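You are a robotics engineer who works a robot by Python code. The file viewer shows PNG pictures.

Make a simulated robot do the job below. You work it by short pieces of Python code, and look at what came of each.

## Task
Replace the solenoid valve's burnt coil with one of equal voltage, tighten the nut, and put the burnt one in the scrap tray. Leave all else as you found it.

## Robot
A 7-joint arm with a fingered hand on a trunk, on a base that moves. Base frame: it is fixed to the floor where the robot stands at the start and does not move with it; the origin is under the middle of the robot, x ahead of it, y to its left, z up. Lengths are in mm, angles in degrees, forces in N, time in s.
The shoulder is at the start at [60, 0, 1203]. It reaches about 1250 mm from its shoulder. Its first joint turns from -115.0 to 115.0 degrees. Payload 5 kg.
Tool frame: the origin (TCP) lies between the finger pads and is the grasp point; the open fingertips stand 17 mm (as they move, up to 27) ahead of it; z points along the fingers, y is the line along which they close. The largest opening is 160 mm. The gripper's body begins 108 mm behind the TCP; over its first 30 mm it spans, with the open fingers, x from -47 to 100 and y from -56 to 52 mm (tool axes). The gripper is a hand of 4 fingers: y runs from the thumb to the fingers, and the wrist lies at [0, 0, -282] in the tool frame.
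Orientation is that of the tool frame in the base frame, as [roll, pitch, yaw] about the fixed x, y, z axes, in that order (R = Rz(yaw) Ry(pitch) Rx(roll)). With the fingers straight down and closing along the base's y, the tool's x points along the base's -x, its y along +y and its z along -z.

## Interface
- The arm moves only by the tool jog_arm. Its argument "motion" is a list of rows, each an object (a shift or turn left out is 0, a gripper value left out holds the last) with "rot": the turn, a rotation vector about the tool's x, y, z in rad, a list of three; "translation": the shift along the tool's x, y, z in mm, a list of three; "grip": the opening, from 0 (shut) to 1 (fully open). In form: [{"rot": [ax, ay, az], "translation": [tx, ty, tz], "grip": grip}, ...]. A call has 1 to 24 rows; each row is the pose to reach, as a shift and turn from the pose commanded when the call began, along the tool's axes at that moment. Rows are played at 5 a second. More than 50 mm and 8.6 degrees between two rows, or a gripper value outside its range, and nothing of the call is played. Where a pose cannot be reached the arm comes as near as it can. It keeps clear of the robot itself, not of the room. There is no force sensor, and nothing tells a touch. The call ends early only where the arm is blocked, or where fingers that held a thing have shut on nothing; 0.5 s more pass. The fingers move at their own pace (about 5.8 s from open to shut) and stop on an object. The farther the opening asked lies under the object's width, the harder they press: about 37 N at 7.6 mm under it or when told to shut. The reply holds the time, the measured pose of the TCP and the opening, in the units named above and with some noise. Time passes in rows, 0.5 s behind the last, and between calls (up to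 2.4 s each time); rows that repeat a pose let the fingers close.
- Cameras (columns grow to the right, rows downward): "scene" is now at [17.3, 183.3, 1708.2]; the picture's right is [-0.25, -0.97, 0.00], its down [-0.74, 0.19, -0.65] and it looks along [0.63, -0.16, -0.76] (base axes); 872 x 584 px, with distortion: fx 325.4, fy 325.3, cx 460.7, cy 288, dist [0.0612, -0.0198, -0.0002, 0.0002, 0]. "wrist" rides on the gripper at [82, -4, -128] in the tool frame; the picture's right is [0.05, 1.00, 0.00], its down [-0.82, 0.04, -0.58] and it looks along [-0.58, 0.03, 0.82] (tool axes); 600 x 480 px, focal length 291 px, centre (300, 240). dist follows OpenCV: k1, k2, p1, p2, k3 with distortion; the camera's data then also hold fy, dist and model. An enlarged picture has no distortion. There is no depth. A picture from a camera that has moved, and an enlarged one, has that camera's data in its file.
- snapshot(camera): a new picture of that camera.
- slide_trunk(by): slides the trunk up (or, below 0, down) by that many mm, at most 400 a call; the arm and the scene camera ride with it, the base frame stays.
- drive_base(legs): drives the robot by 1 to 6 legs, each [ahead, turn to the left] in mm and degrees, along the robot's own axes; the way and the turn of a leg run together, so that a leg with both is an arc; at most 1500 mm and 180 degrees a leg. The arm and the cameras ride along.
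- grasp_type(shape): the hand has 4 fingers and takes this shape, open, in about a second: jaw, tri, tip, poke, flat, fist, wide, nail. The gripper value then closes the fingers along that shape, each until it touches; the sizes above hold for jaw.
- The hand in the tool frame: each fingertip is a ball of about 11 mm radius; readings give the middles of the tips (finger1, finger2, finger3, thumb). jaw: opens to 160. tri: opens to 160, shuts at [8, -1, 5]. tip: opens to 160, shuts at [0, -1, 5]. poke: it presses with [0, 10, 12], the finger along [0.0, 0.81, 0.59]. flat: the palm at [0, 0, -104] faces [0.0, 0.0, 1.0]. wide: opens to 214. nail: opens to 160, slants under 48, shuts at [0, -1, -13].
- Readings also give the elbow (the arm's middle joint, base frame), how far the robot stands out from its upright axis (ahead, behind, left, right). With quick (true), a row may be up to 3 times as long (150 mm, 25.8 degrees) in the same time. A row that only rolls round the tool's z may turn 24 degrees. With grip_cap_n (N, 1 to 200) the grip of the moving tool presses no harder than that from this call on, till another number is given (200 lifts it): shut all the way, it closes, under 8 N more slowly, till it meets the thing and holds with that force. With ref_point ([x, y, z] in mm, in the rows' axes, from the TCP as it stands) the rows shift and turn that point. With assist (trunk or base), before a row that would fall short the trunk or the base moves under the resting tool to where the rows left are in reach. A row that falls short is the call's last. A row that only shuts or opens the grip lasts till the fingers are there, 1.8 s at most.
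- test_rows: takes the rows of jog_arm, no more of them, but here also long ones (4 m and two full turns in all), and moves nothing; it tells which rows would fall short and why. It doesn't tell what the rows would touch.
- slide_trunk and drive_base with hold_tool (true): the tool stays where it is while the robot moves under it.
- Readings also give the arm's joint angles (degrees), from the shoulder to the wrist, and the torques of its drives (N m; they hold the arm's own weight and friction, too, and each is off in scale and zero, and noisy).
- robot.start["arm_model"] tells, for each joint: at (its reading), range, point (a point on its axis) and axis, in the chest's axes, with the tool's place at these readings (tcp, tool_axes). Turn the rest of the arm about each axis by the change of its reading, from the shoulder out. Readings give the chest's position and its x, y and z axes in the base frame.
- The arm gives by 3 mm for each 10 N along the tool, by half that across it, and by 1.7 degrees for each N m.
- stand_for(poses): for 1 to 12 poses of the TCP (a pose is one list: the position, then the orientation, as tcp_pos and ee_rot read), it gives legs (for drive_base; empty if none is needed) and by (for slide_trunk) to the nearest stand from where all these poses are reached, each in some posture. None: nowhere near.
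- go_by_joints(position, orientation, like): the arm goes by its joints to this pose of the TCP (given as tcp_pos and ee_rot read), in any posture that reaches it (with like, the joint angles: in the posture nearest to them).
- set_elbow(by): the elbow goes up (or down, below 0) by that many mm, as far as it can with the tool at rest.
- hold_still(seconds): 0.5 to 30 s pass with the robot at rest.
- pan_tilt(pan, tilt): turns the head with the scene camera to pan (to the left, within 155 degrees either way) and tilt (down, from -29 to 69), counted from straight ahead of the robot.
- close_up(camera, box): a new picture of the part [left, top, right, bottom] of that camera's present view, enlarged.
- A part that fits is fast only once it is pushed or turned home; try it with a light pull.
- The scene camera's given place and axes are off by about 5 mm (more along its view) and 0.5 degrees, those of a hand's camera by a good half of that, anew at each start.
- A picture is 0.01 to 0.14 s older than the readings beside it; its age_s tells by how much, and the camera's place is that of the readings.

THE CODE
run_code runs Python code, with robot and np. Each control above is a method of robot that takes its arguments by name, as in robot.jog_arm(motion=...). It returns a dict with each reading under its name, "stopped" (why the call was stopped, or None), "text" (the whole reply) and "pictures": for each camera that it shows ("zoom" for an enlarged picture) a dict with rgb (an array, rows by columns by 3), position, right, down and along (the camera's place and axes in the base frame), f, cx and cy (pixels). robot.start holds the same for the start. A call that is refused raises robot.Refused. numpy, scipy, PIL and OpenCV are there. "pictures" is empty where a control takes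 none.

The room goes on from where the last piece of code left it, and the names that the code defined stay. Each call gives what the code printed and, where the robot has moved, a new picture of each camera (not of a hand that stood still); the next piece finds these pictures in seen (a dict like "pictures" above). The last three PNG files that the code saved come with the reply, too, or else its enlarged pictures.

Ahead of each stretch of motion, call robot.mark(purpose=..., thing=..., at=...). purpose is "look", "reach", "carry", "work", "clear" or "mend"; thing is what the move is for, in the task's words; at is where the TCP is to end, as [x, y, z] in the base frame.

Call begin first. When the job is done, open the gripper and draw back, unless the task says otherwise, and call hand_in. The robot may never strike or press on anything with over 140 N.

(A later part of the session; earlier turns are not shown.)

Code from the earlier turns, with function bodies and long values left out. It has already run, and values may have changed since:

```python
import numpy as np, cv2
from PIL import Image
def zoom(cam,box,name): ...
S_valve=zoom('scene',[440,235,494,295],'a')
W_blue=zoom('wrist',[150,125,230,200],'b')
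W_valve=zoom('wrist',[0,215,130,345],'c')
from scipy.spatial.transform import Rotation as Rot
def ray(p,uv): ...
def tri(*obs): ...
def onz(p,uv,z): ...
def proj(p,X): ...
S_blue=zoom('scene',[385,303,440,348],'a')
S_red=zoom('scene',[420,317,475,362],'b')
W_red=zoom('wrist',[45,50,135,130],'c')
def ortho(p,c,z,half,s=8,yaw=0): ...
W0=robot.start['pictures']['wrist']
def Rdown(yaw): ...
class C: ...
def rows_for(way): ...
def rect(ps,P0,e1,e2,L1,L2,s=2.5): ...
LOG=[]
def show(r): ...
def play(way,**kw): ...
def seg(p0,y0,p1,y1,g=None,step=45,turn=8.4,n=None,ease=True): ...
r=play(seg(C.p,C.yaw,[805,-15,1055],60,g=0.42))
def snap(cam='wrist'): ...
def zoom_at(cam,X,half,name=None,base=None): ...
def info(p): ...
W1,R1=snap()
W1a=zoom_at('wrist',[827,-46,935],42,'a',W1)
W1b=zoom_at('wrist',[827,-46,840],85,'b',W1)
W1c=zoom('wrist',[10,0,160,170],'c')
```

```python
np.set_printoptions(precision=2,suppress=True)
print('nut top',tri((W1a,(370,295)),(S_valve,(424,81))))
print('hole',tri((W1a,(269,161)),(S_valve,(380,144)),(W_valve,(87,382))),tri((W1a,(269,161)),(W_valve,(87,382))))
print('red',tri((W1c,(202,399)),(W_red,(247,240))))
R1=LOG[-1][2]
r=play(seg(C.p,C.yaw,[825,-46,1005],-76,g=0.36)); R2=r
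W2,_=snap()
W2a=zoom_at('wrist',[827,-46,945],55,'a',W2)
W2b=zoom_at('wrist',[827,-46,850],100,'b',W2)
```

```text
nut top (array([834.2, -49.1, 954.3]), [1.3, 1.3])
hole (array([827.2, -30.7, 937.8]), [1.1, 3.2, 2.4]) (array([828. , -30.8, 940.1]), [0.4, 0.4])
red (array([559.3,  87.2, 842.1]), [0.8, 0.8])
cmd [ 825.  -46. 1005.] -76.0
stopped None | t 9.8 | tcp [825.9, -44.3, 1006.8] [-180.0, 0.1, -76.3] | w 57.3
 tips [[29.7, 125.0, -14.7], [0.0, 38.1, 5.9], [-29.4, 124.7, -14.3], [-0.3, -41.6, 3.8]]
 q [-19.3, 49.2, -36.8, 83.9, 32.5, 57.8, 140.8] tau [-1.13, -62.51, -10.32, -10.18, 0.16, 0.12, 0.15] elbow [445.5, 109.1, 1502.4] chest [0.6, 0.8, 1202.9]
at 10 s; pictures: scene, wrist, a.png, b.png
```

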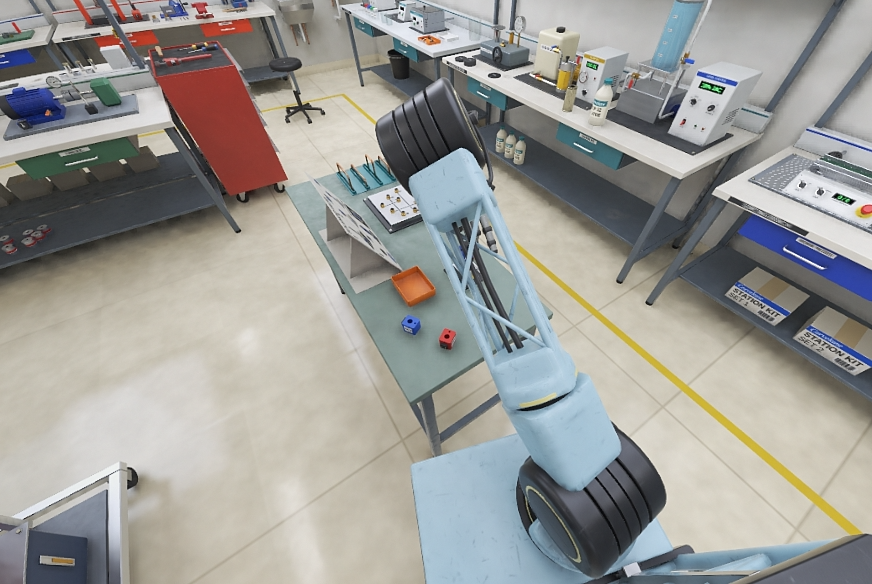

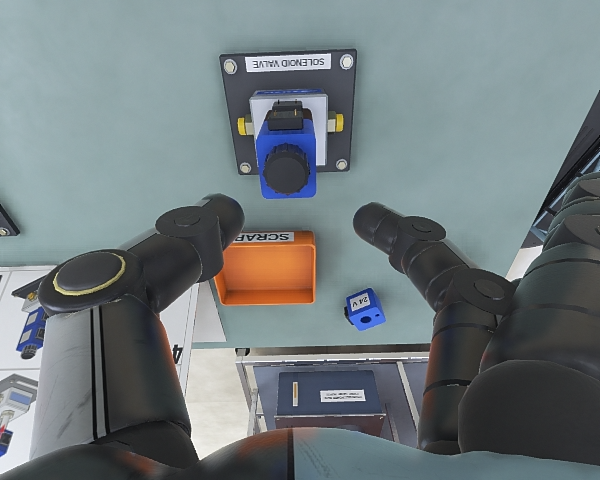

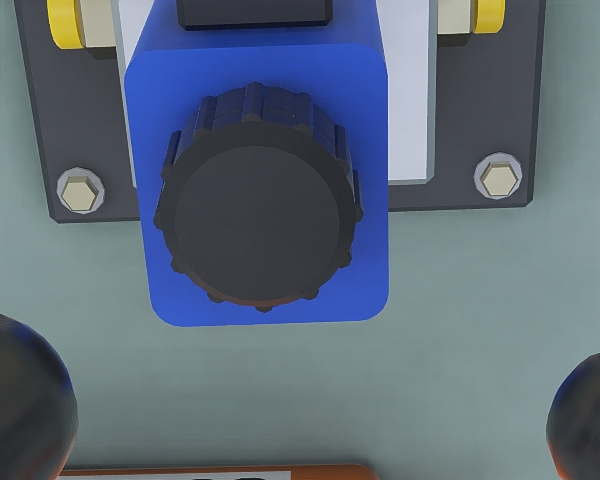

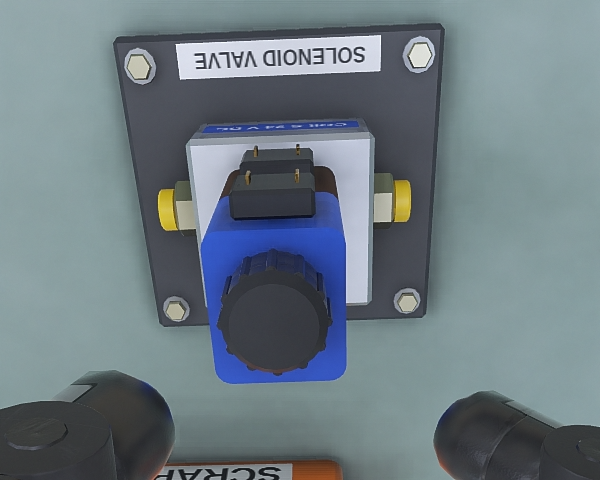

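```python
W2c=zoom_at('wrist',[647,188,825],40,'a',W2)
W2d=zoom('wrist',[210,40,370,135],'b')
W2e=zoom('wrist',[190,180,400,320],'c')
for R,W in ((robot.start,W0),(R1,W1),(R2,W2)):
    Rt=Rot.from_euler('xyz',R['ee_rot'],degrees=True)
    print(Rt.inv().apply(W['position']-np.array(R['tcp_pos'])), (Rt.inv()*Rot.from_matrix(np.stack([W['right'],W['down'],W['along']],1))).as_euler('xyz',degrees=True))
```

```text
[  81.3   -4.1 -127.4] [-35.2    0.03  87.07]
[  80.38   -5.63 -126.98] [-35.27   0.11  87.06]
[  82.86   -2.6  -124.54] [-35.22   0.12  87.04]
at 10 s; pictures: a.png, b.png, c.png
```

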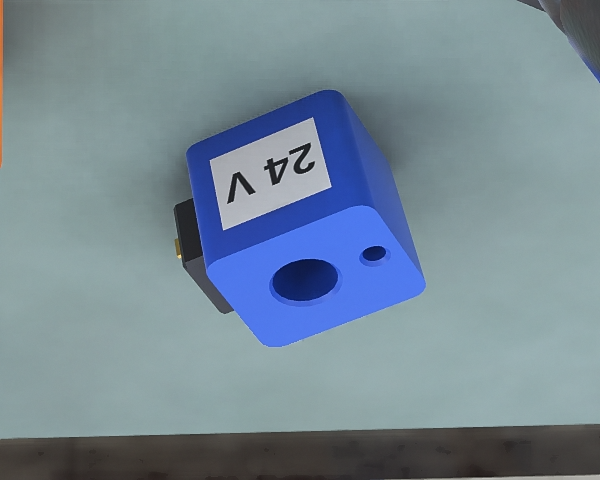

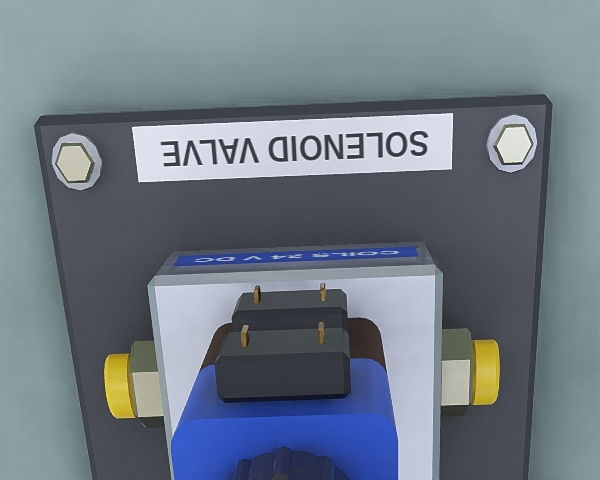

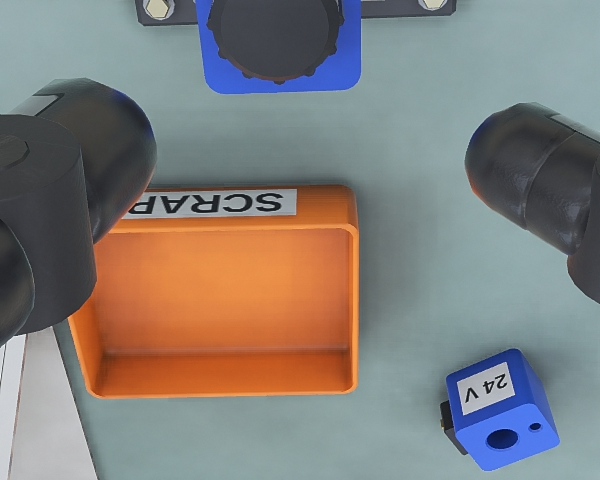

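```python
p,r=snap(); print(r.keys(), p['position'])
print(R2['text'])
for i in range(3):
    r=robot.hold_still(seconds=0.5); p,_=snap()
    Rt=Rot.from_euler('xyz',r['ee_rot'],degrees=True)
    print(r['time'],r['tcp_pos'],r['ee_rot'],r['joint angles'],p['position'],Rt.inv().apply(p['position']-np.array(r['tcp_pos'])),r['robot x, y, heading'],r['chest position'],r['fingertips'][1],r['fingertips'][3])
```

```text
dict_keys(['stopped', 'text', 'taken', 'pictures']) [ 848.1 -124.4 1131.2]
time: 9.8
tcp_pos: [825.9, -44.3, 1006.8]
ee_rot: [-180.0, 0.1, -76.3]
width: 57.3
shape: tip
fingertips: [[29.7, 125.0, -14.7], [0.0, 38.1, 5.9], [-29.4, 124.7, -14.3], [-0.3, -41.6, 3.8]]
joint angles: [-19.3, 49.2, -36.8, 83.9, 32.5, 57.8, 140.8]
joint torques: [-1.13, -62.51, -10.32, -10.18, 0.16, 0.12, 0.15]
elbow: [445.5, 109.1, 1502.4]
joints allow a turn about the tool's z of: [40.0, -360.0]
trunk travel left (down, up): [-558.0, 432.0]
robot x, y, heading: [0.8, 1.5, 0.1]
stands out: [916.0, 310.0, 350.0, 350.0]
chest position: [0.6, 0.8, 1202.9]
chest axes: [[1.0, 0.0, -0.0002], [0.0, 1.0, -0.0001], [0.0002, 0.0001, 1.0]]
head pan, tilt: [-14.6, 49.4]
10.3 [825.7, -44.3, 1006.4] [-180.0, 0.1, -76.2] [-19.3, 49.2, -36.7, 84.0, 32.5, 57.8, 140.8] [ 848.1 -124.4 1130.8] [  82.91   -2.65 -124.54] [0.8, 1.5, 0.1] [0.5, 0.8, 1202.9] [0.0, 38.1, 5.9] [-0.3, -41.6, 3.8]
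10.8 [825.7, -44.3, 1006.5] [-180.0, 0.1, -76.2] [-19.3, 49.2, -36.7, 84.0, 32.5, 57.8, 140.7] [ 848.1 -124.4 1130.9] [  82.91   -2.65 -124.54] [0.8, 1.5, 0.1] [0.6, 0.8, 1202.9] [0.0, 38.1, 5.9] [-0.3, -41.6, 3.8]
11.3 [825.7, -44.3, 1006.5] [-180.0, 0.1, -76.2] [-19.3, 49.2, -36.7, 84.0, 32.5, 57.8, 140.7] [ 848.1 -124.4 1130.9] [  82.91   -2.65 -124.54] [0.8, 1.5, 0.1] [0.6, 0.8, 1202.9] [0.0, 38.1, 5.9] [-0.3, -41.6, 3.8]
at 11 s; pictures: scene, wrist
```

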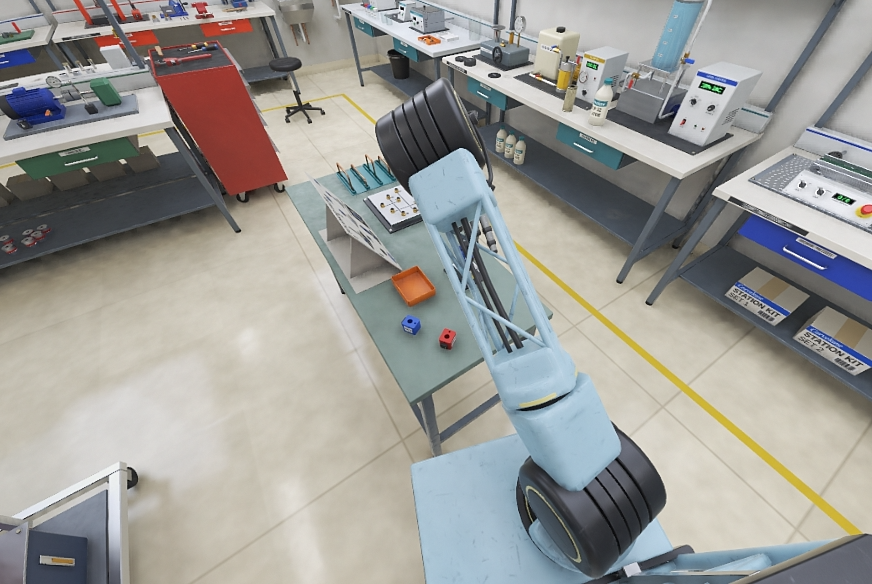

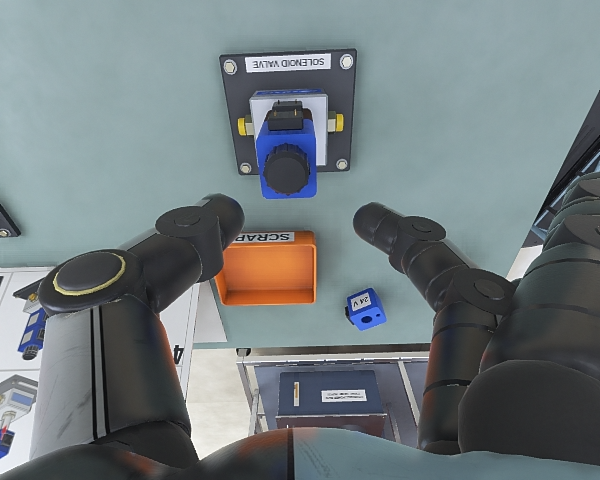

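```python
from scipy.optimize import least_squares
AM=robot.start['arm_model']
def fk(r):
    T=np.eye(4)
    for q,q0,pt,ax in zip(r['joint angles'],AM['at'],AM['point'],AM['axis']):
        ax=np.array(ax)/np.linalg.norm(ax); Rm=Rot.from_rotvec(ax*np.radians(q-q0)).as_matrix()
        A=np.eye(4);A[:3,:3]=Rm;A[:3,3]=np.array(pt)-Rm@np.array(pt);T=T@A
    p=T[:3,:3]@np.array(AM['tcp'])+T[:3,3]
    return np.array(r['chest position'])+np.array(r['chest axes']).T@p
for R in (robot.start,R1,R2): print('fk',fk(R),R['tcp_pos'])
obs={
'Ba':[(3,S_valve,(238,327)),(1,W1b,(330.5,22.5)),(2,W2a,(78.5,193.5))],
'Bb':[(3,S_valve,(395,503)),(1,W1b,(142,233.5)),(2,W2a,(500,179))],
'Bc':[(3,S_valve,(609.5,393.5)),(0,W_valve,(75,106.5)),(1,W1a,(245.5,344)),(2,W2d,(513.5,144.5))],
'Bd':[(1,W1b,(484.5,210.5)),(2,W2d,(74,163))],
'nut':[(3,S_valve,(424,81)),(1,W1a,(370,295)),(2,W2a,(258,222.5))],
'hole':[(3,S_valve,(380,144)),(1,W1a,(269,161)),(0,W_valve,(87,382))],
'blue':[(3,S_blue,(402.5,234)),(0,W_blue,(290,288)),(2,W2c,(305.5,282))],
'blueh':[(3,S_blue,(467.5,261.5)),(0,W_blue,(206,225)),(2,W2c,(375,255.5)),(1,W1c,(129.5,57.5))],
'red':[(3,S_red,(429,251)),(0,W_red,(247,240)),(1,W1c,(201.5,400))],
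'redh':[(3,S_red,(461,189)),(0,W_red,(215,326)),(1,W1c,(251,409))],
}
names=list(obs)
def Rc(p): return Rot.from_matrix(np.stack([p['right'],p['down'],p['along']],1))
def moved(p,dpos,drot):
    M=(Rc(p)*Rot.from_rotvec(np.radians(drot))).as_matrix()
    q=dict(p); q['position']=p['position']+dpos; q['right'],q['down'],q['along']=M.T; return q
X0=np.array([tri(*[(p,uv) for _,p,uv in obs[n]])[0] for n in names])
def camv(x,i,p):
    if i==3: return moved(p,x[6+18:6+21],x[6+21:6+24])
    return moved(p,x[6+6*i:9+6*i]+Rc(p).apply(x[:3]),x[3:6]+x[9+6*i:12+6*i])
def res(x):
    X=x[30:].reshape(-1,3); out=[]
    for n,P in zip(names,X):
        for i,p,uv in obs[n]: out+=list((proj(camv(x,i,p),P)-uv)/0.8)
    out+=list(x[:3]/2.5)+list(x[3:6]/0.25)
    for i in range(3): out+=list(x[6+6*i:9+6*i]/1.0)+list(x[9+6*i:12+6*i]/0.1)
    out+=list(x[24:27]/5)+list(x[27:30]/0.5)
    out+=list((X[:4,2]-X[:4,2].mean())/0.1)+list((X[6:,2]-X[6:,2].mean())/0.1)
    return np.array(out)
s=least_squares(res,np.r_[np.zeros(30),X0.ravel()]); xb=s.x
print('cost',s.cost,np.abs(s.fun).max()); print(xb[:30].reshape(-1,6))
PT=dict(zip(names,xb[30:].reshape(-1,3)))
for n in names: print(n,PT[n])
for a,b in (('Ba','Bb'),('Bd','Bc'),('Ba','Bd'),('Bb','Bc'),('blueh','blue'),('redh','red'),('hole','nut')):
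    d=PT[a]-PT[b]; print(a,b,np.linalg.norm(d[:2]),np.degrees(np.arctan2(d[1],d[0])))
a=ortho(camv(xb,1,W1a),PT['nut'],PT['nut'][2],30,s=10,yaw=19); b=ortho(camv(xb,2,W2a),PT['nut'],PT['nut'][2],30,s=10,yaw=19)
Image.fromarray(np.hstack([a,b])).save('a.png')
a=ortho(camv(xb,1,W1a),PT['nut'],PT['hole'][2],30,s=10,yaw=19); b=ortho(camv(xb,2,W2a),PT['nut'],PT['hole'][2],30,s=10,yaw=19)
Image.fromarray(np.hstack([a,b])).save('b.png')
R2b=r
W2f=zoom('wrist',[190,150,410,290],'c')
```

```text
fk [ 579.76  329.76 1073.36] [578.2, 328.8, 1072.4]
fk [ 806.58  -14.62 1056.37] [807.1, -15.0, 1056.6]
fk [ 826.45  -46.03 1006.3 ] [825.9, -44.3, 1006.8]
cost 9.186203825789969 1.341506334512545
[[-0.35  0.44  1.74  0.11  0.15  0.16]
 [-0.31 -0.18 -0.41 -0.04 -0.03  0.13]
 [ 0.2  -0.27 -0.66  0.01 -0.04 -0.01]
 [ 0.07  0.43  0.89  0.05  0.09 -0.1 ]
 [ 1.01  0.58  4.67 -0.08  0.09  0.49]]
Ba [870.47  14.41 811.3 ]
Bb [765.66 -21.15 811.32]
Bc [ 798.03 -116.07  811.31]
Bd [902.82 -80.39 811.32]
nut [834.45 -50.5  955.39]
hole [828.2  -32.58 935.66]
blue [647.04 189.06 838.12]
blueh [634.56 174.79 838.15]
red [559.01  86.7  838.13]
redh [574.18  75.02 838.11]
Ba Bb 110.66845788064754 18.74084124516856
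Bd Bc 110.69802118303285 18.805652141320753
Ba Bd 100.16419841618547 108.84266629172407
Bb Bc 100.28936774470675 108.82568999210348
blueh blue 18.953628285592828 -131.18433270932718
redh red 19.143750830390395 -37.58264303889893
hole nut 18.97748343481262 109.23551413962623
at 11 s; pictures: a.png, b.png, c.png
```

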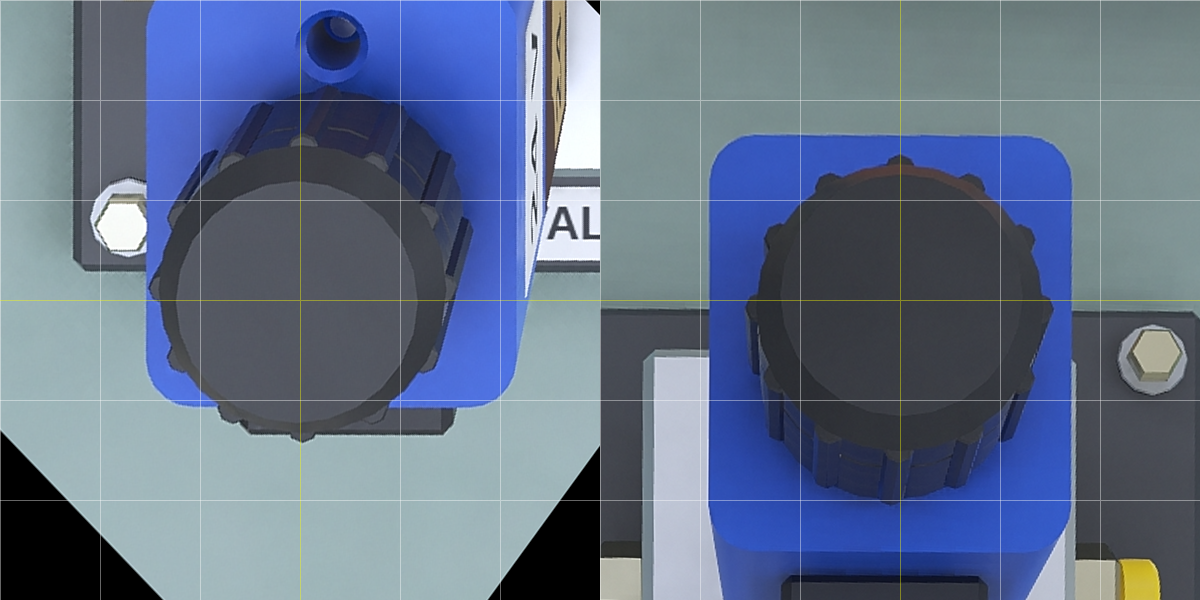

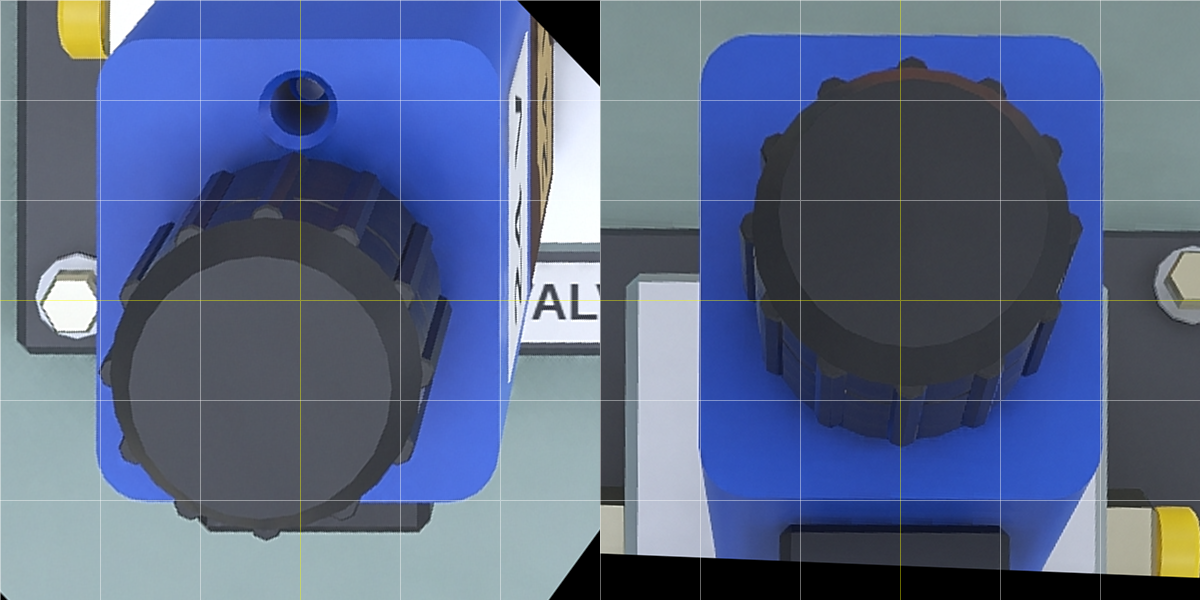

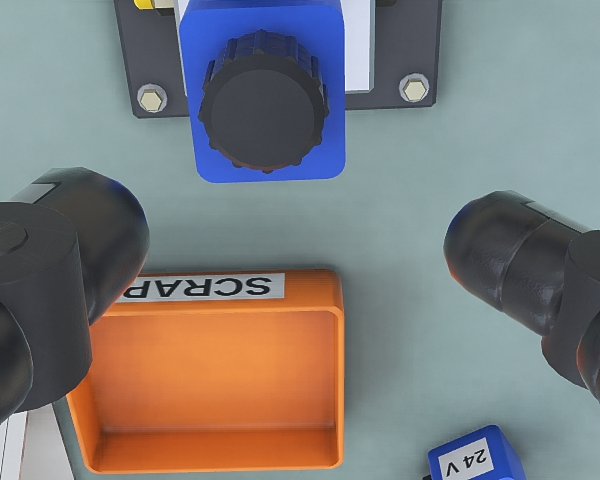

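```python
Rtc=Rot.from_euler('xyz',[-35.23,0.09,87.06],degrees=True)*Rot.from_rotvec(np.radians(xb[3:6]))
ptc=np.array([82,-4,-127.7])+Rtc.apply(xb[:3]); print(ptc)
def toolcam(p):
    q=dict(p); q['position']=ptc.copy(); q['right'],q['down'],q['along']=Rtc.as_matrix().T; return q
def poly(im,p,X,col=(255,255,0),closed=True):
    cv2.polylines(im,[np.round(proj(p,X)*16).astype(np.int32)],closed,col,1,cv2.LINE_AA,4)
th=np.linspace(0,2*np.pi,73)
def circ(c,r): return np.array(c)+r*np.stack([np.cos(th),np.sin(th),0*th],1)
def ball(p,c,r):
    d=np.array(c)-p['position']; d/=np.linalg.norm(d); a=np.cross(d,[0,1,0]);a/=np.linalg.norm(a);b=np.cross(d,a)
    return np.array(c)+r*(np.cos(th)[:,None]*a+np.sin(th)[:,None]*b)
ims=[]
for box,i,rad in (([175,175,275,255],3,12),([335,180,435,260],1,11)):
    z=robot.close_up(camera='wrist',box=box)['pictures']['zoom']; q=toolcam(z); im=np.clip(z['rgb']*1.5,0,255).astype(np.uint8)
    poly(im,q,ball(q,R2b['fingertips'][i],11)); poly(im,q,ball(q,R2b['fingertips'][i],.3)); ims.append(im)
Image.fromarray(np.hstack(ims)).save('a.png')
c2=camv(xb,2,W2); Rt=Rc(c2)*Rtc.inv(); print('tool by camera',c2['position']-Rt.apply(ptc),Rt.as_euler('xyz',degrees=True))
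```

```text
[  80.62   -4.28 -126.53]
tool by camera [ 824.55  -45.26 1004.45] [179.96   0.03 -76.15]
at 11 s; pictures: a.png
```

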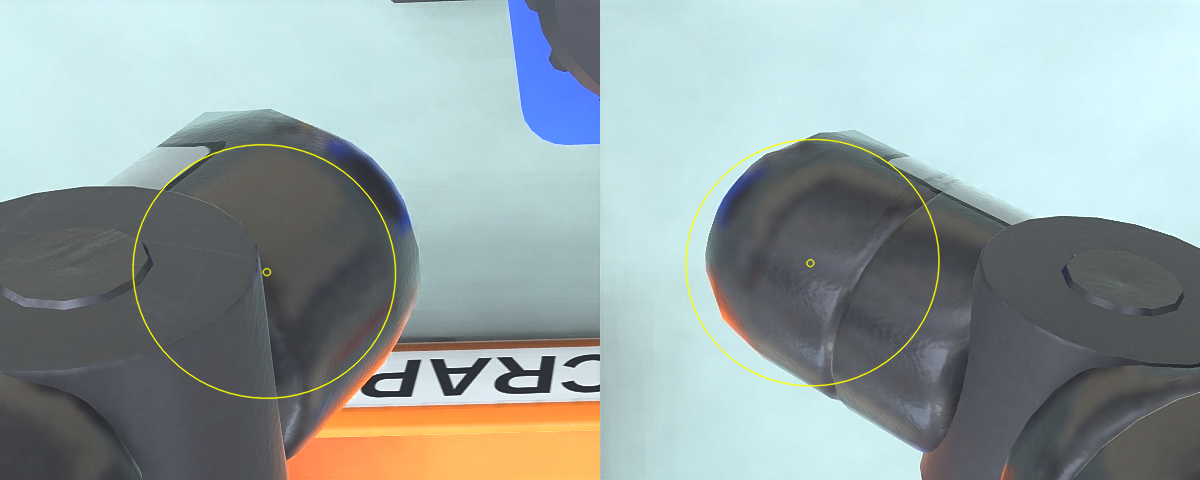

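```python
from scipy.ndimage import map_coordinates, gaussian_filter
VY=18.8; AX=np.array([834.4,-50.6]); ZC=935.7; ZN=955.4
ex=np.array([np.cos(np.radians(VY)),np.sin(np.radians(VY)),0]); ey=np.array([-ex[1],ex[0],0])
def cal(p): return moved(p,Rc(p).apply(xb[:3]),xb[3:6])
def toolpose(p):
    c=cal(p); Rt=Rc(c)*Rtc.inv(); return c['position']-Rt.apply(ptc),Rt
def edgefit(ps,model,x0,search=(10,5,3,3),prior=None,gain=1.0,name=None,minG=1.0):
    """model(x)-> list of polylines (N,3); ps: list of camera dicts"""
    x=np.array(x0,float); ims=[gaussian_filter(np.sqrt(p['rgb'].astype(float))*16,(1,1,0)) for p in ps]
    for sr in search:
        tg=[]
        for p,im in zip(ps,ims):
            L=[proj(p,c) for c in model(x)]; uv=np.vstack(L); t=np.vstack([np.gradient(l,axis=0) for l in L])
            t/=np.linalg.norm(t,axis=1)[:,None]+1e-9; n=np.stack([-t[:,1],t[:,0]],1)
            s=np.arange(-sr,sr+.01,.25); Q=uv[:,None]+s[None,:,None]*n[:,None]
            V=np.stack([map_coordinates(im[...,c],[Q[...,1],Q[...,0]],order=3,mode='nearest') for c in range(3)],-1)
            G=np.linalg.norm(np.gradient(V,axis=1),axis=2)*4; Gw=G*np.exp(-.5*(s/sr)**2); k=Gw.argmax(1); g=G[np.arange(len(k)),k]
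            h,w=im.shape[:2]; ok=(g>minG)&(k>0)&(k<len(s)-1)&(uv[:,0]>2)&(uv[:,0]<w-3)&(uv[:,1]>2)&(uv[:,1]<h-3)
            tg.append((Q[np.arange(len(k)),k]+0.5,n,ok))
        def f(x):
            M=np.vstack(model(x)); o=[(((proj(p,M)-q)*n).sum(1))[ok] for p,(q,n,ok) in zip(ps,tg)]
            if prior is not None: o.append((x-np.array(x0))/np.array(prior))
            return np.concatenate(o)
        so=least_squares(f,x,loss='cauchy',f_scale=max(.5,sr/6)); x=so.x
    if name:
        out=[]
        for p in ps:
            im=np.clip(p['rgb']*gain,0,255).astype(np.uint8)
            for c in model(x):
                for u,v in proj(p,c)[::2]: cv2.circle(im,(int((u-.5)*16),int((v-.5)*16)),10,(255,255,0),-1,cv2.LINE_AA,4)
            out.append(im)
        Image.fromarray(np.hstack(out)).save(name+'.png')
    return x,(int((np.abs(so.fun)<1).sum()),len(so.fun),round(float(np.median(np.abs(so.fun))),2))
def place(L,c,yaw): return [np.array(c)+Rot.from_euler('z',yaw,degrees=True).apply(l) for l in L]
def line(a,b,n=20): return np.linspace(a,b,n)
def arc(c,r,a0,a1,n=8):
    t=np.radians(np.linspace(a0,a1,n)); return np.array(c)+r*np.stack([np.cos(t),np.sin(t),0*t],1)
def coiltop(hw=20.,y0=-20.,y1=26.,rc=5.):
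    return [line([-hw+rc,y0,0],[hw-rc,y0,0]),line([-hw+rc,y1,0],[hw-rc,y1,0]),line([-hw,y0+rc,0],[-hw,y1-rc,0]),line([hw,y0+rc,0],[hw,y1-rc,0]),
            arc([hw-rc,y1-rc,0],rc,0,90),arc([-hw+rc,y1-rc,0],rc,90,180),arc([-hw+rc,y0+rc,0],rc,180,270),arc([hw-rc,y0+rc,0],rc,270,360)]
ps=[camv(xb,1,W1a),camv(xb,2,W2a)]
print(edgefit(ps,lambda x:place(coiltop(x[4],-x[4],x[5],x[6]),x[:3],x[3]),[*AX,ZC,VY,20,26,5],search=(5,3,3)))
print(edgefit(ps,lambda x:[circ(x[:3],x[3])],[*AX,ZN,12],search=(5,3,3),minG=.3))
tgt=np.array([834.8,-51.3,954.8])
way=[([829,-48.2,998],-78.5,.25),([833,-50.3,987],-82,.25),([834.8,-51.3,975],-85,.25),([834.8,-51.3,964],-86.2,.25),([834.8,-51.3,957.5],-86.2,.25),(tgt,-86.2,.25)]
r=play(way); W3,_=snap(); W3a=zoom_at('wrist',[*AX,945],65,None,W3)
tp,Rt=toolpose(W3); print('tool',tp,Rt.as_euler('xyz',degrees=True))
x,q=edgefit([cal(W3a)],lambda x:place(coiltop()+[circ([0,0,20],12)],x[:3],x[3]),[*AX,ZC,VY],search=(16,8,4,3),name='a',gain=1.4,minG=.4); print(x,q,'in tool',Rt.inv().apply(x[:3]-tp))
```

```text
(array([834.36, -50.45, 936.44,  18.88,  20.07,  26.12,   5.24]), (211, 216, 0.21))
(array([834.36, -50.39, 956.49,  11.97]), (143, 143, 0.27))
cmd [834.8 -51.3 954.8] -86.2
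stopped None | t 12.9 | tcp [836.2, -49.8, 954.6] [-179.7, -0.1, -86.3] | w 39.3
 tips [[29.9, 124.2, -13.4], [0.4, 30.4, 6.4], [-29.8, 123.7, -14.0], [0.0, -32.8, 4.5]]
 q [-18.8, 53.9, -37.0, 82.9, 36.3, 55.3, 148.5] tau [-0.52, -66.74, -11.04, -9.23, 0.09, 0.02, 0.04] elbow [469.4, 112.3, 1471.4] chest [0.6, 1.0, 1202.9]
tool [834.99 -50.08 954.1 ] [-179.77    0.01  -86.2 ]
[834.45 -50.2  937.46  18.99] (156, 182, 0.31) in tool [ 0.09  0.62 16.64]
at 13 s; pictures: scene, wrist, a.png
```

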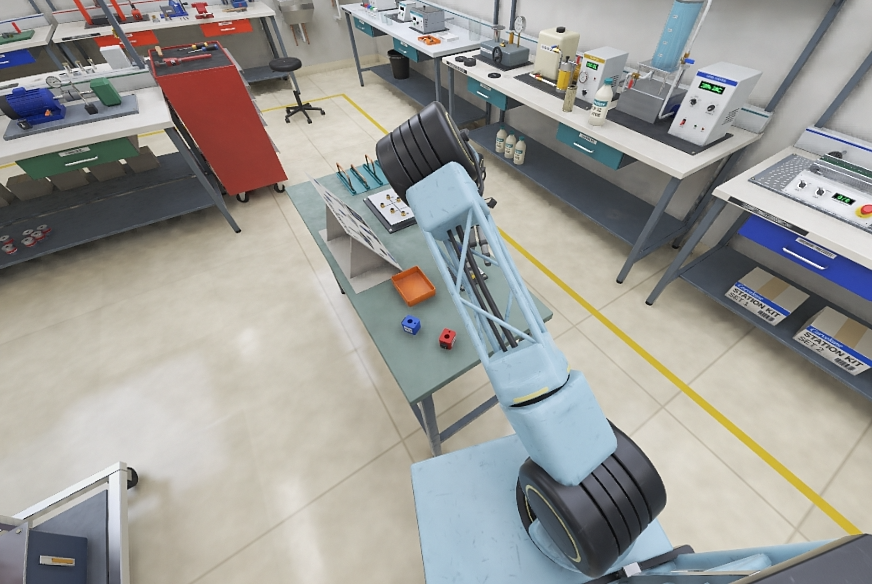

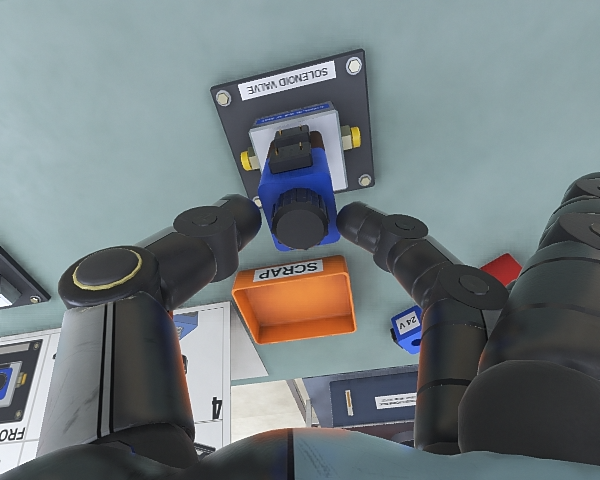

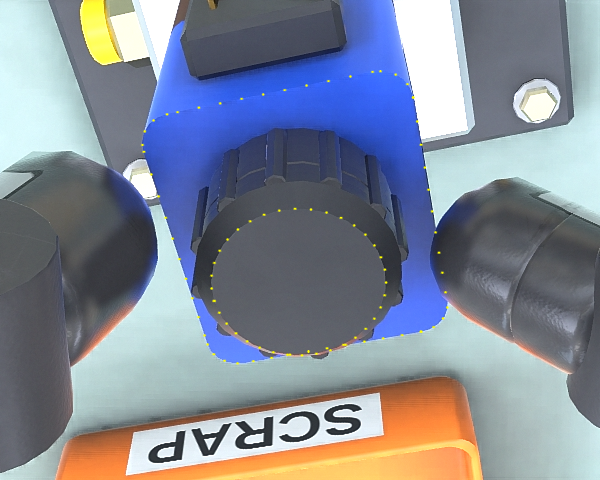

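```python
AX=np.array([834.4,-50.4]); ZC=936.7
p=C.p+np.array([-0.4,0.1,1.5])
robot.mark(purpose='work',thing='nut',at=[float(v) for v in p])
way=[(p,C.yaw,0.21),(p,C.yaw,0.11),(p,C.yaw,0.11)]+[(p,C.yaw+a,0.11) for a in (4,12,26,46,68,90,112,134,154,170,180)]
r=play(way)
def looknut(name='a',z0=20,half=65):
    W,_=snap(); Z=zoom_at('wrist',[*AX,945],half,None,W)
    tp,Rt=toolpose(W); print('tool',tp,Rt.as_euler('xyz',degrees=True))
    x,q=edgefit([cal(Z)],lambda x:place(coiltop(),x[:3],x[3]),[*AX,ZC,VY],search=(16,8,4,3),prior=[5,5,5,5],minG=.6)
    print('coil',x,q,'in tool',Rt.inv().apply(x[:3]-tp))
    rr=Rt.apply([0,1,0])
    y,q=edgefit([cal(Z)],lambda y:place(coiltop(),x[:3],x[3])+[circ(x[:3]+[0,0,y[0]]+rr*y[1],y[2])],[z0,0,12],search=(12,8,4,3),name=name,gain=1.5,minG=.3,prior=[10,10,.2])
    print('nut top over coil, side, r',y,q)
    return Z,x,y
Z4=looknut()
```

```text
cmd [834.4 -51.2 956.3] 93.8
stopped None | t 16.6 | tcp [836.0, -50.4, 956.2] [180.0, 0.1, 94.0] | w 26.4
 tips [[29.9, 95.3, 5.2], [-0.1, 21.1, 5.4], [-29.4, 95.2, 4.0], [0.2, -24.3, 2.7]]
 q [6.3, 48.0, 4.1, 82.7, -4.1, 49.4, -4.8] tau [0.11, -70.72, 0.03, -10.82, 0.02, 0.3, 0.19] elbow [460.0, -40.9, 1505.5] chest [0.8, 1.0, 1202.9]
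tool [834.98 -50.84 956.66] [-179.92    0.04   93.96]
coil [835.06 -50.43 939.16  19.67] (81, 103, 0.29) in tool [ 0.41  0.14 17.5 ]
nut top over coil, side, r [20.55 -0.04 11.91] (143, 180, 0.35)
at 17 s; pictures: scene, wrist, a.png
```

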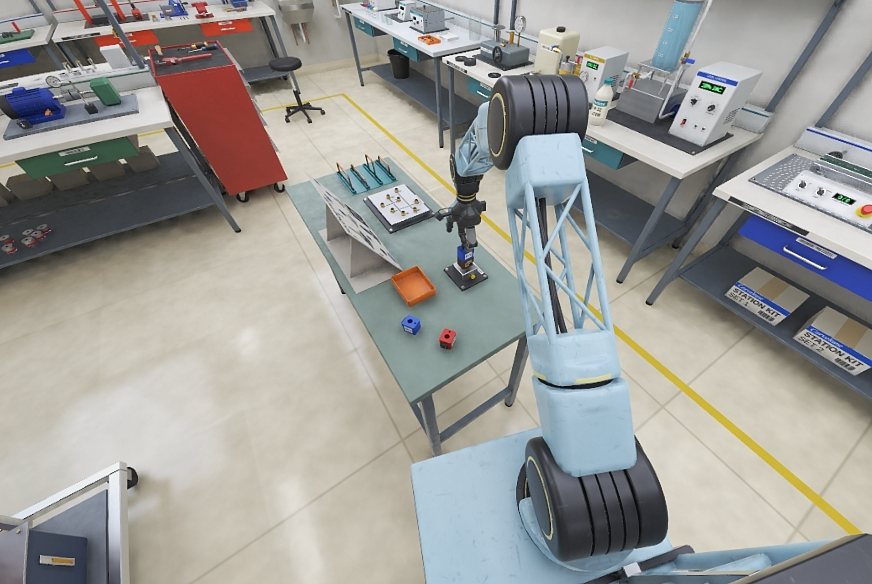

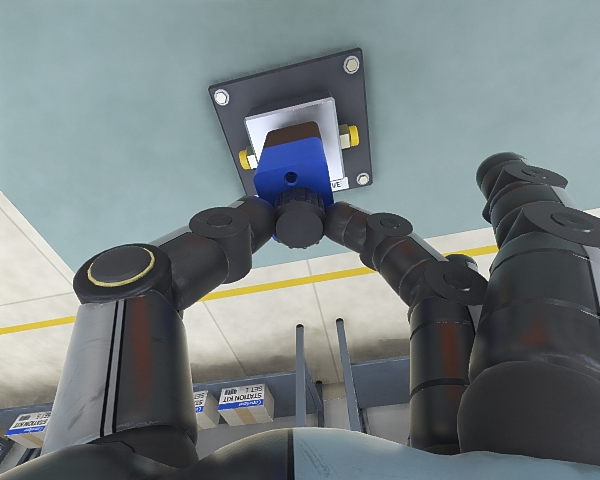

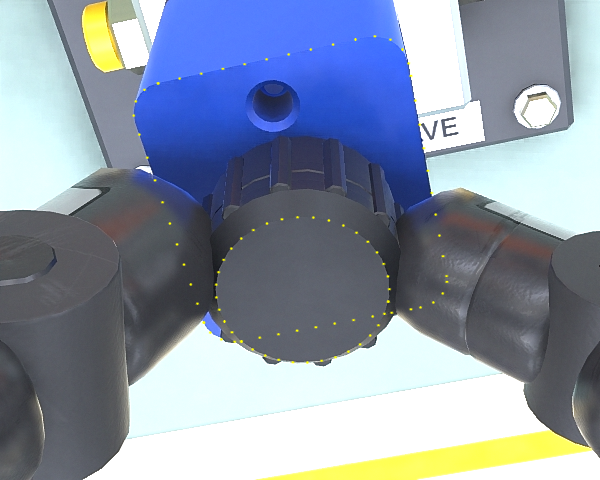

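```python
def V(X): return np.array([(X[:2]-AX)@ex[:2],(X[:2]-AX)@ey[:2],X[2]])
c1b=camv(xb,1,W1b); c2b=camv(xb,2,W2b); c2d=camv(xb,2,W2d); c1a=camv(xb,1,W1a); sv=camv(xb,3,S_valve)
print('label',V(tri((c1a,(583,73)),(c2d,(132,127)))[0]),V(tri((c1a,(551,33)),(c2d,(139,182)))[0]))
print('label',V(tri((sv,(600,368)),(c2d,(453,113)))[0]),V(tri((sv,(577,380)),(c2d,(452,169)))[0]))
print('body',V(tri((c1b,(325,114)),(sv,(303,280)))[0]),V(tri((c1a,(50,72)),(sv,(397,385)))[0]))
W4,_=snap(); W4b=zoom_at('wrist',[*AX,870],110,'b',W4); W4a=Z4[0]
S4=zoom('scene',[440,215,494,275],'c')
c4=cal(W4b)
Image.fromarray(np.hstack([ortho(c,AX,846,50,s=5,yaw=VY) for c in (c1b,c2b,c4)])).save('a.png')
```

```text
label [ 39.92 -57.43 808.5 ] [ 40.09 -45.45 808.  ]
label [-40.43 -57.33 808.  ] [-40.67 -45.63 808.5 ]
body [ 32.79  33.63 846.7 ] [-33.4  34.4 847.2]
at 17 s; pictures: b.png, c.png, a.png
```

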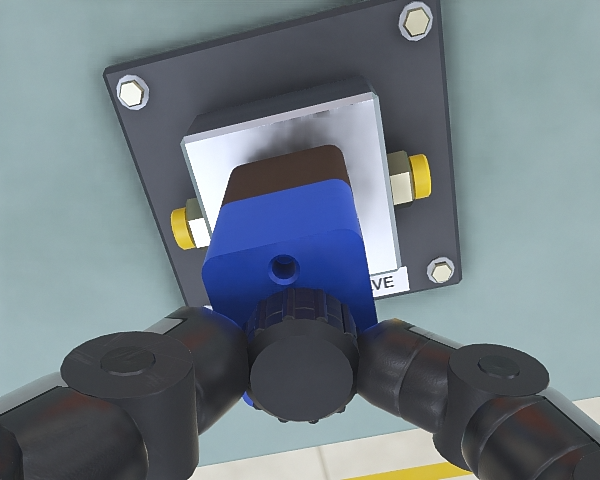

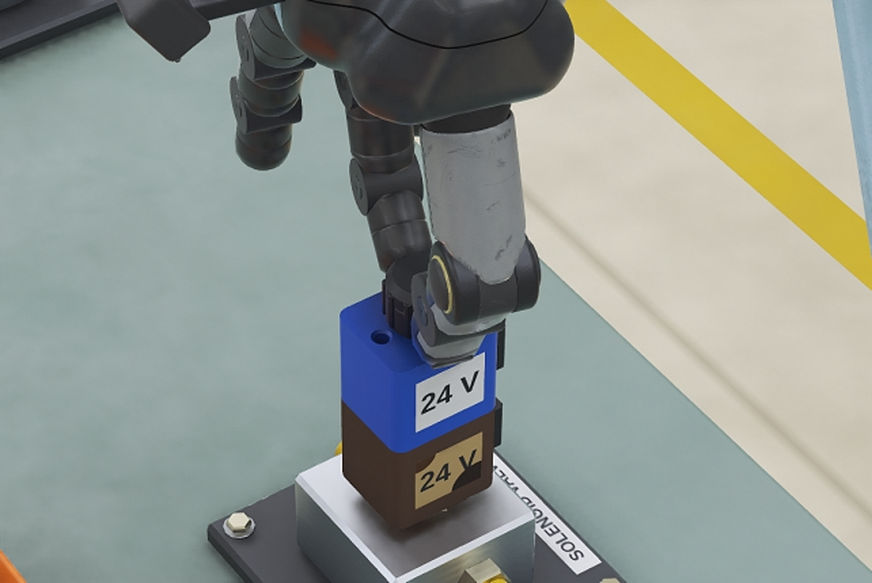

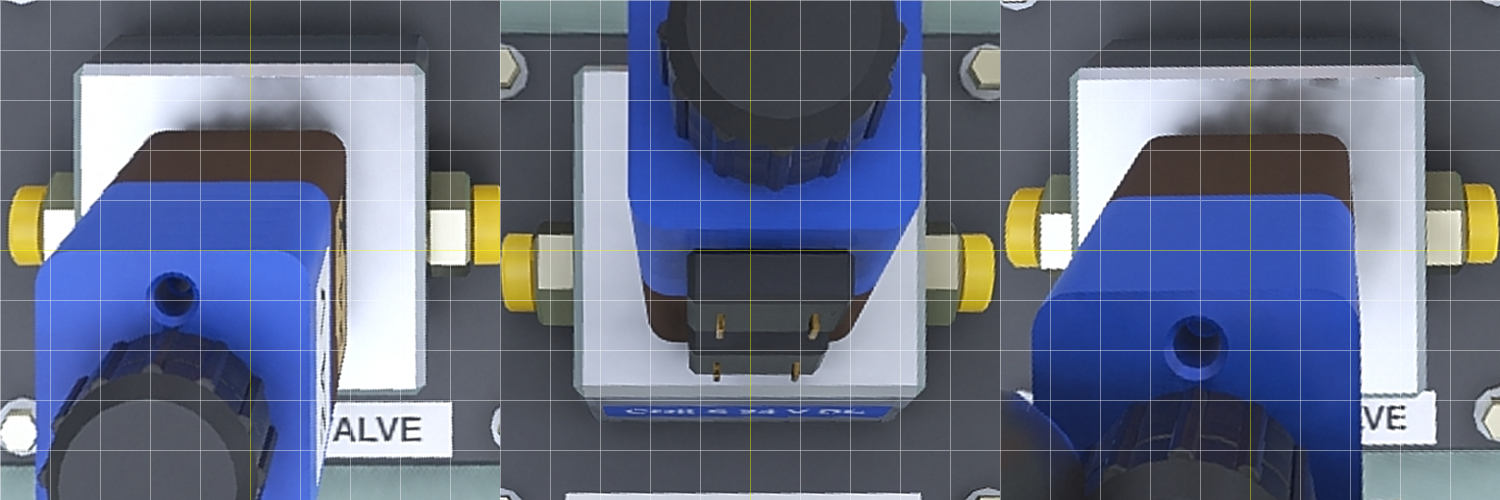

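```python
def base_model(m):
    bx,y0,y1,zw,rw,hx,b0,b1,zb,ox=m
    L=[arc([ox+sx*bx,y,zw],rw,0,350,24) for sx in (-1,1) for y in (y0,y1)]
    L+=[line([ox-hx+2,b0,zb],[ox+hx-2,b0,zb]),line([ox-hx+2,b1,zb],[ox+hx-2,b1,zb]),line([ox-hx,b0+2,zb],[ox-hx,b1-2,zb]),line([ox+hx,b0+2,zb],[ox+hx,b1-2,zb])]
    return L
for n in ('Ba','Bb','Bc','Bd'): print(V(PT[n]))
BM,q=edgefit([c1b,c2b,c1a,camv(xb,2,W2a),c2d],lambda m:place(base_model(m),[*AX,0],VY),[55.3,-50.5,49.7,809,5.5,33.5,-27.5,34.5,847,0],search=(6,4,3,2))
print(BM,q)
def tie(p,name=None,search=(12,6,3,2)):
    c=cal(p); L=[l-[0,0,830] for l in base_model(BM)]
    x,q=edgefit([c],lambda x:place(L,x[:3],x[3]),[*AX,830,VY],search=search,prior=[3,3,3,.3],name=name)
    Rz=Rot.from_euler('z',VY-x[3],degrees=True)
    def fix(pp):
        c=cal(pp); d=dict(c); d['position']=Rz.apply(c['position']-x[:3])+[*AX,830]
        for k in ('right','down','along'): d[k]=Rz.apply(c[k])
        return d
    print('tie',x-[*AX,830,VY],q)
    return fix
def tool_of(c):
    Rt=Rc(c)*Rtc.inv(); return c['position']-Rt.apply(ptc),Rt
def nutfit(c,z0,name='a'):
    tp,Rt=tool_of(c); rr=Rt.apply([0,1,0])
    y,q=edgefit([c],lambda y:[circ(np.array([*AX,y[0]])+rr*y[1],y[2])],[z0,0,12],search=(12,8,4,3),name=name,gain=1.5,minG=.3,prior=[10,10,.3])
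    print('tool',tp,Rt.as_euler('xyz',degrees=True),'nut top z, side, r',y,q); return y
fx=tie(W4b,'b'); nutfit(fx(W4a),958)
print(edgefit([fx(W4a)],lambda x:place(coiltop()+[arc([0,19,0],4,0,350,24)],[*x[:2],x[3]],x[2]),[*AX,VY,936.5],search=(8,4,3),prior=[1,1,3,1]))
fx=tie(W3a); nutfit(fx(W3a),957,None)
```

```text
[ 55.03  49.73 811.3 ]
[-55.64  49.84 811.32]
[-55.6  -50.45 811.31]
[ 55.1  -50.44 811.32]
[ 55.2  -50.37  49.96 809.     6.2   33.16 -27.23  34.92 848.26  -0.23] (508, 543, 0.24)
tie [ 0.21 -0.    1.65  0.52] (147, 166, 0.24)
tool [834.76 -50.84 955.01] [-179.92    0.04   93.44] nut top z, side, r [958.16   0.4   11.9 ] (60, 73, 0.25)
(array([834.85, -50.46,  19.16, 937.44]), (99, 115, 0.3))
tie [0.05 0.74 0.52 0.25] (69, 82, 0.21)
tool [834.93 -50.83 953.58] [-179.77    0.01  -86.45] nut top z, side, r [956.08   0.06  12.03] (70, 75, 0.17)
at 17 s; pictures: b.png, a.png
```

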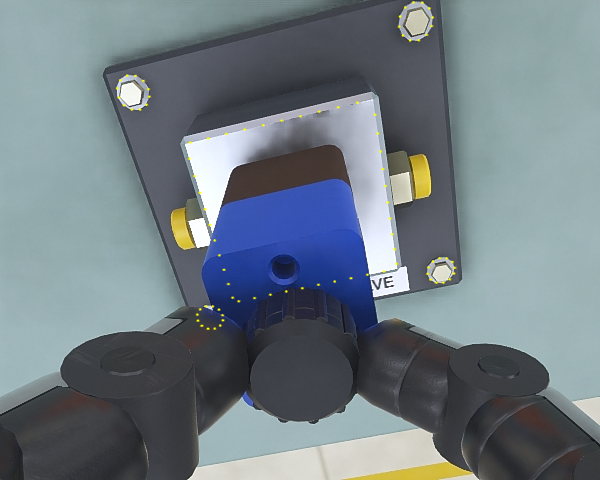

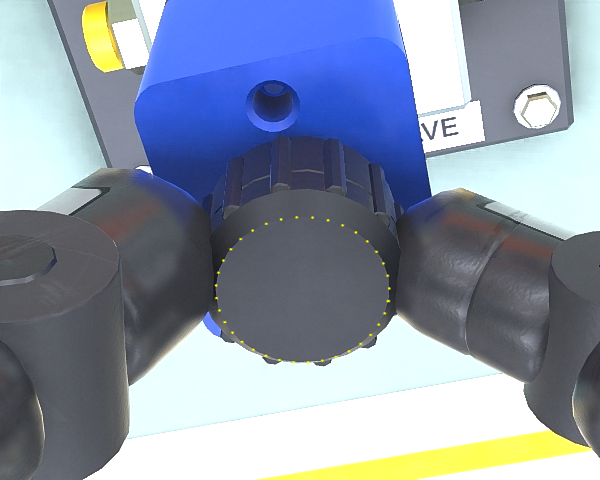

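```python
p=C.p+np.array([0,0,3.5])
way=[(p,C.yaw+a,None) for a in (8,26,48,71,94,117,140,160,173,180)]
print(robot.test_rows(motion=rows_for(way))['text'])
robot.mark(purpose='work',thing='nut',at=[float(v) for v in p])
r=play(way); print(r.get("joints allow a turn about the tool's z of"))
def checknut(z0):
    W,_=snap(); Wb=zoom_at('wrist',[*AX,870],110,None,W); Wa=zoom_at('wrist',[*AX,z0-10],65,None,W)
    fx=tie(Wb); nutfit(fx(Wa),z0); return fx(Wa),fx(Wb)
V5=checknut(960)
```

```text
every row is in reach
fingertips at the last pose, as now bent (base frame): [[742.0, -87.0, 955.0], [814.0, -52.0, 955.0], [738.0, -27.0, 955.0], [859.0, -49.0, 957.0]]
cmd [834.4 -51.2 959.8] 273.8
stopped None | t 19.1 | tcp [835.4, -51.1, 957.5] [179.9, -0.1, -86.1] | w 26.4
 tips [[29.9, 95.3, 5.2], [-0.1, 21.1, 5.4], [-29.4, 95.2, 4.0], [0.2, -24.3, 2.7]]
 q [29.6, 56.0, 43.3, 82.8, -42.2, 58.2, -160.1] tau [-0.89, -74.4, 13.45, -12.53, -0.21, -0.22, 0.2] elbow [450.4, -190.9, 1456.0] chest [0.9, 0.7, 1202.9]
[360.0, -20.0]
tie [-0.29  0.69  0.81  1.1 ] (145, 161, 0.2)
tool [834.32 -51.15 956.  ] [179.99   0.   -87.15] nut top z, side, r [957.27   0.16  12.03] (74, 76, 0.16)
at 19 s; pictures: scene, wrist, a.png
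```

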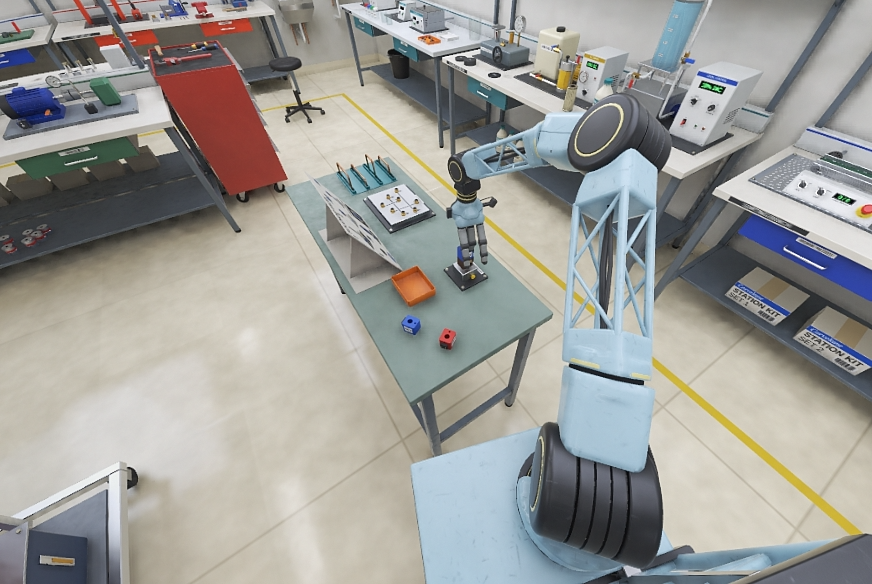

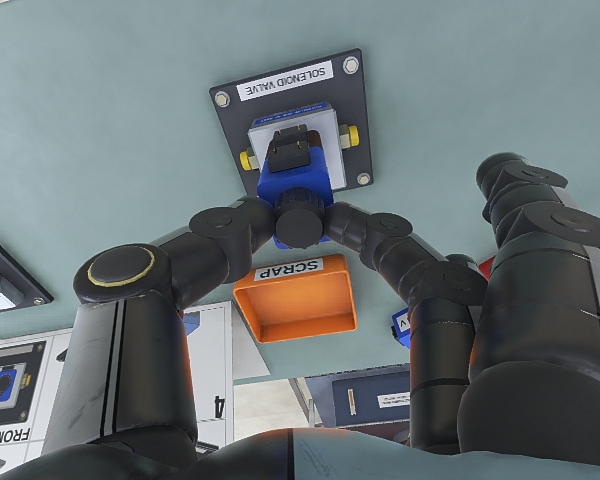

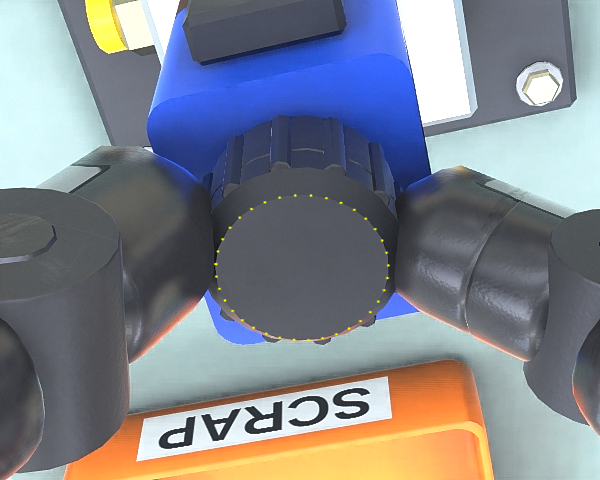

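```python
def gap(c,z0=21):
    tp,Rt=tool_of(c); rr=Rt.apply([0,1,0])
    x,q=edgefit([c],lambda x:place(coiltop(),[x[0],x[1],936.44],x[2])+[circ(np.array([x[0],x[1],936.44+x[3]])+rr*x[4],12)],[*AX,VY,z0,0],search=(10,6,3,2),minG=.3)
    print('gap fit',x,q); return x
fx3=tie(W3a); fx4=tie(W4b)
cs=[fx3(W3a),fx4(W4a),V5[0]]
for c in cs: gap(c)
def unwrap(c,z0,z1,r=14):
    a0=np.arctan2(*(c['position'][:2]-AX)[::-1])
    A,Z=np.meshgrid(a0+np.radians(np.linspace(-80,80,400)),np.linspace(z1,z0,int((z1-z0)*10)))
    uv=proj(c,np.stack([AX[0]+r*np.cos(A),AX[1]+r*np.sin(A),Z],-1)).astype(np.float32)
    return np.clip(cv2.remap(c['rgb'],uv[...,0],uv[...,1],cv2.INTER_CUBIC)*3.,0,255).astype(np.uint8)
Image.fromarray(np.hstack([unwrap(c,930,960) for c in cs])).save('a.png')
S5=zoom('scene',[440,220,494,270],'b')
```

```text
tie [0.05 0.74 0.52 0.25] (69, 82, 0.21)
tie [ 0.21 -0.    1.65  0.52] (147, 166, 0.24)
gap fit [834.4  -50.66  18.78  20.05   0.04] (159, 183, 0.26)
gap fit [834.92 -50.86  19.08  21.01  -0.05] (145, 185, 0.44)
gap fit [834.16 -50.88  18.67  21.56  -0.11] (161, 181, 0.32)
at 19 s; pictures: a.png, b.png
```

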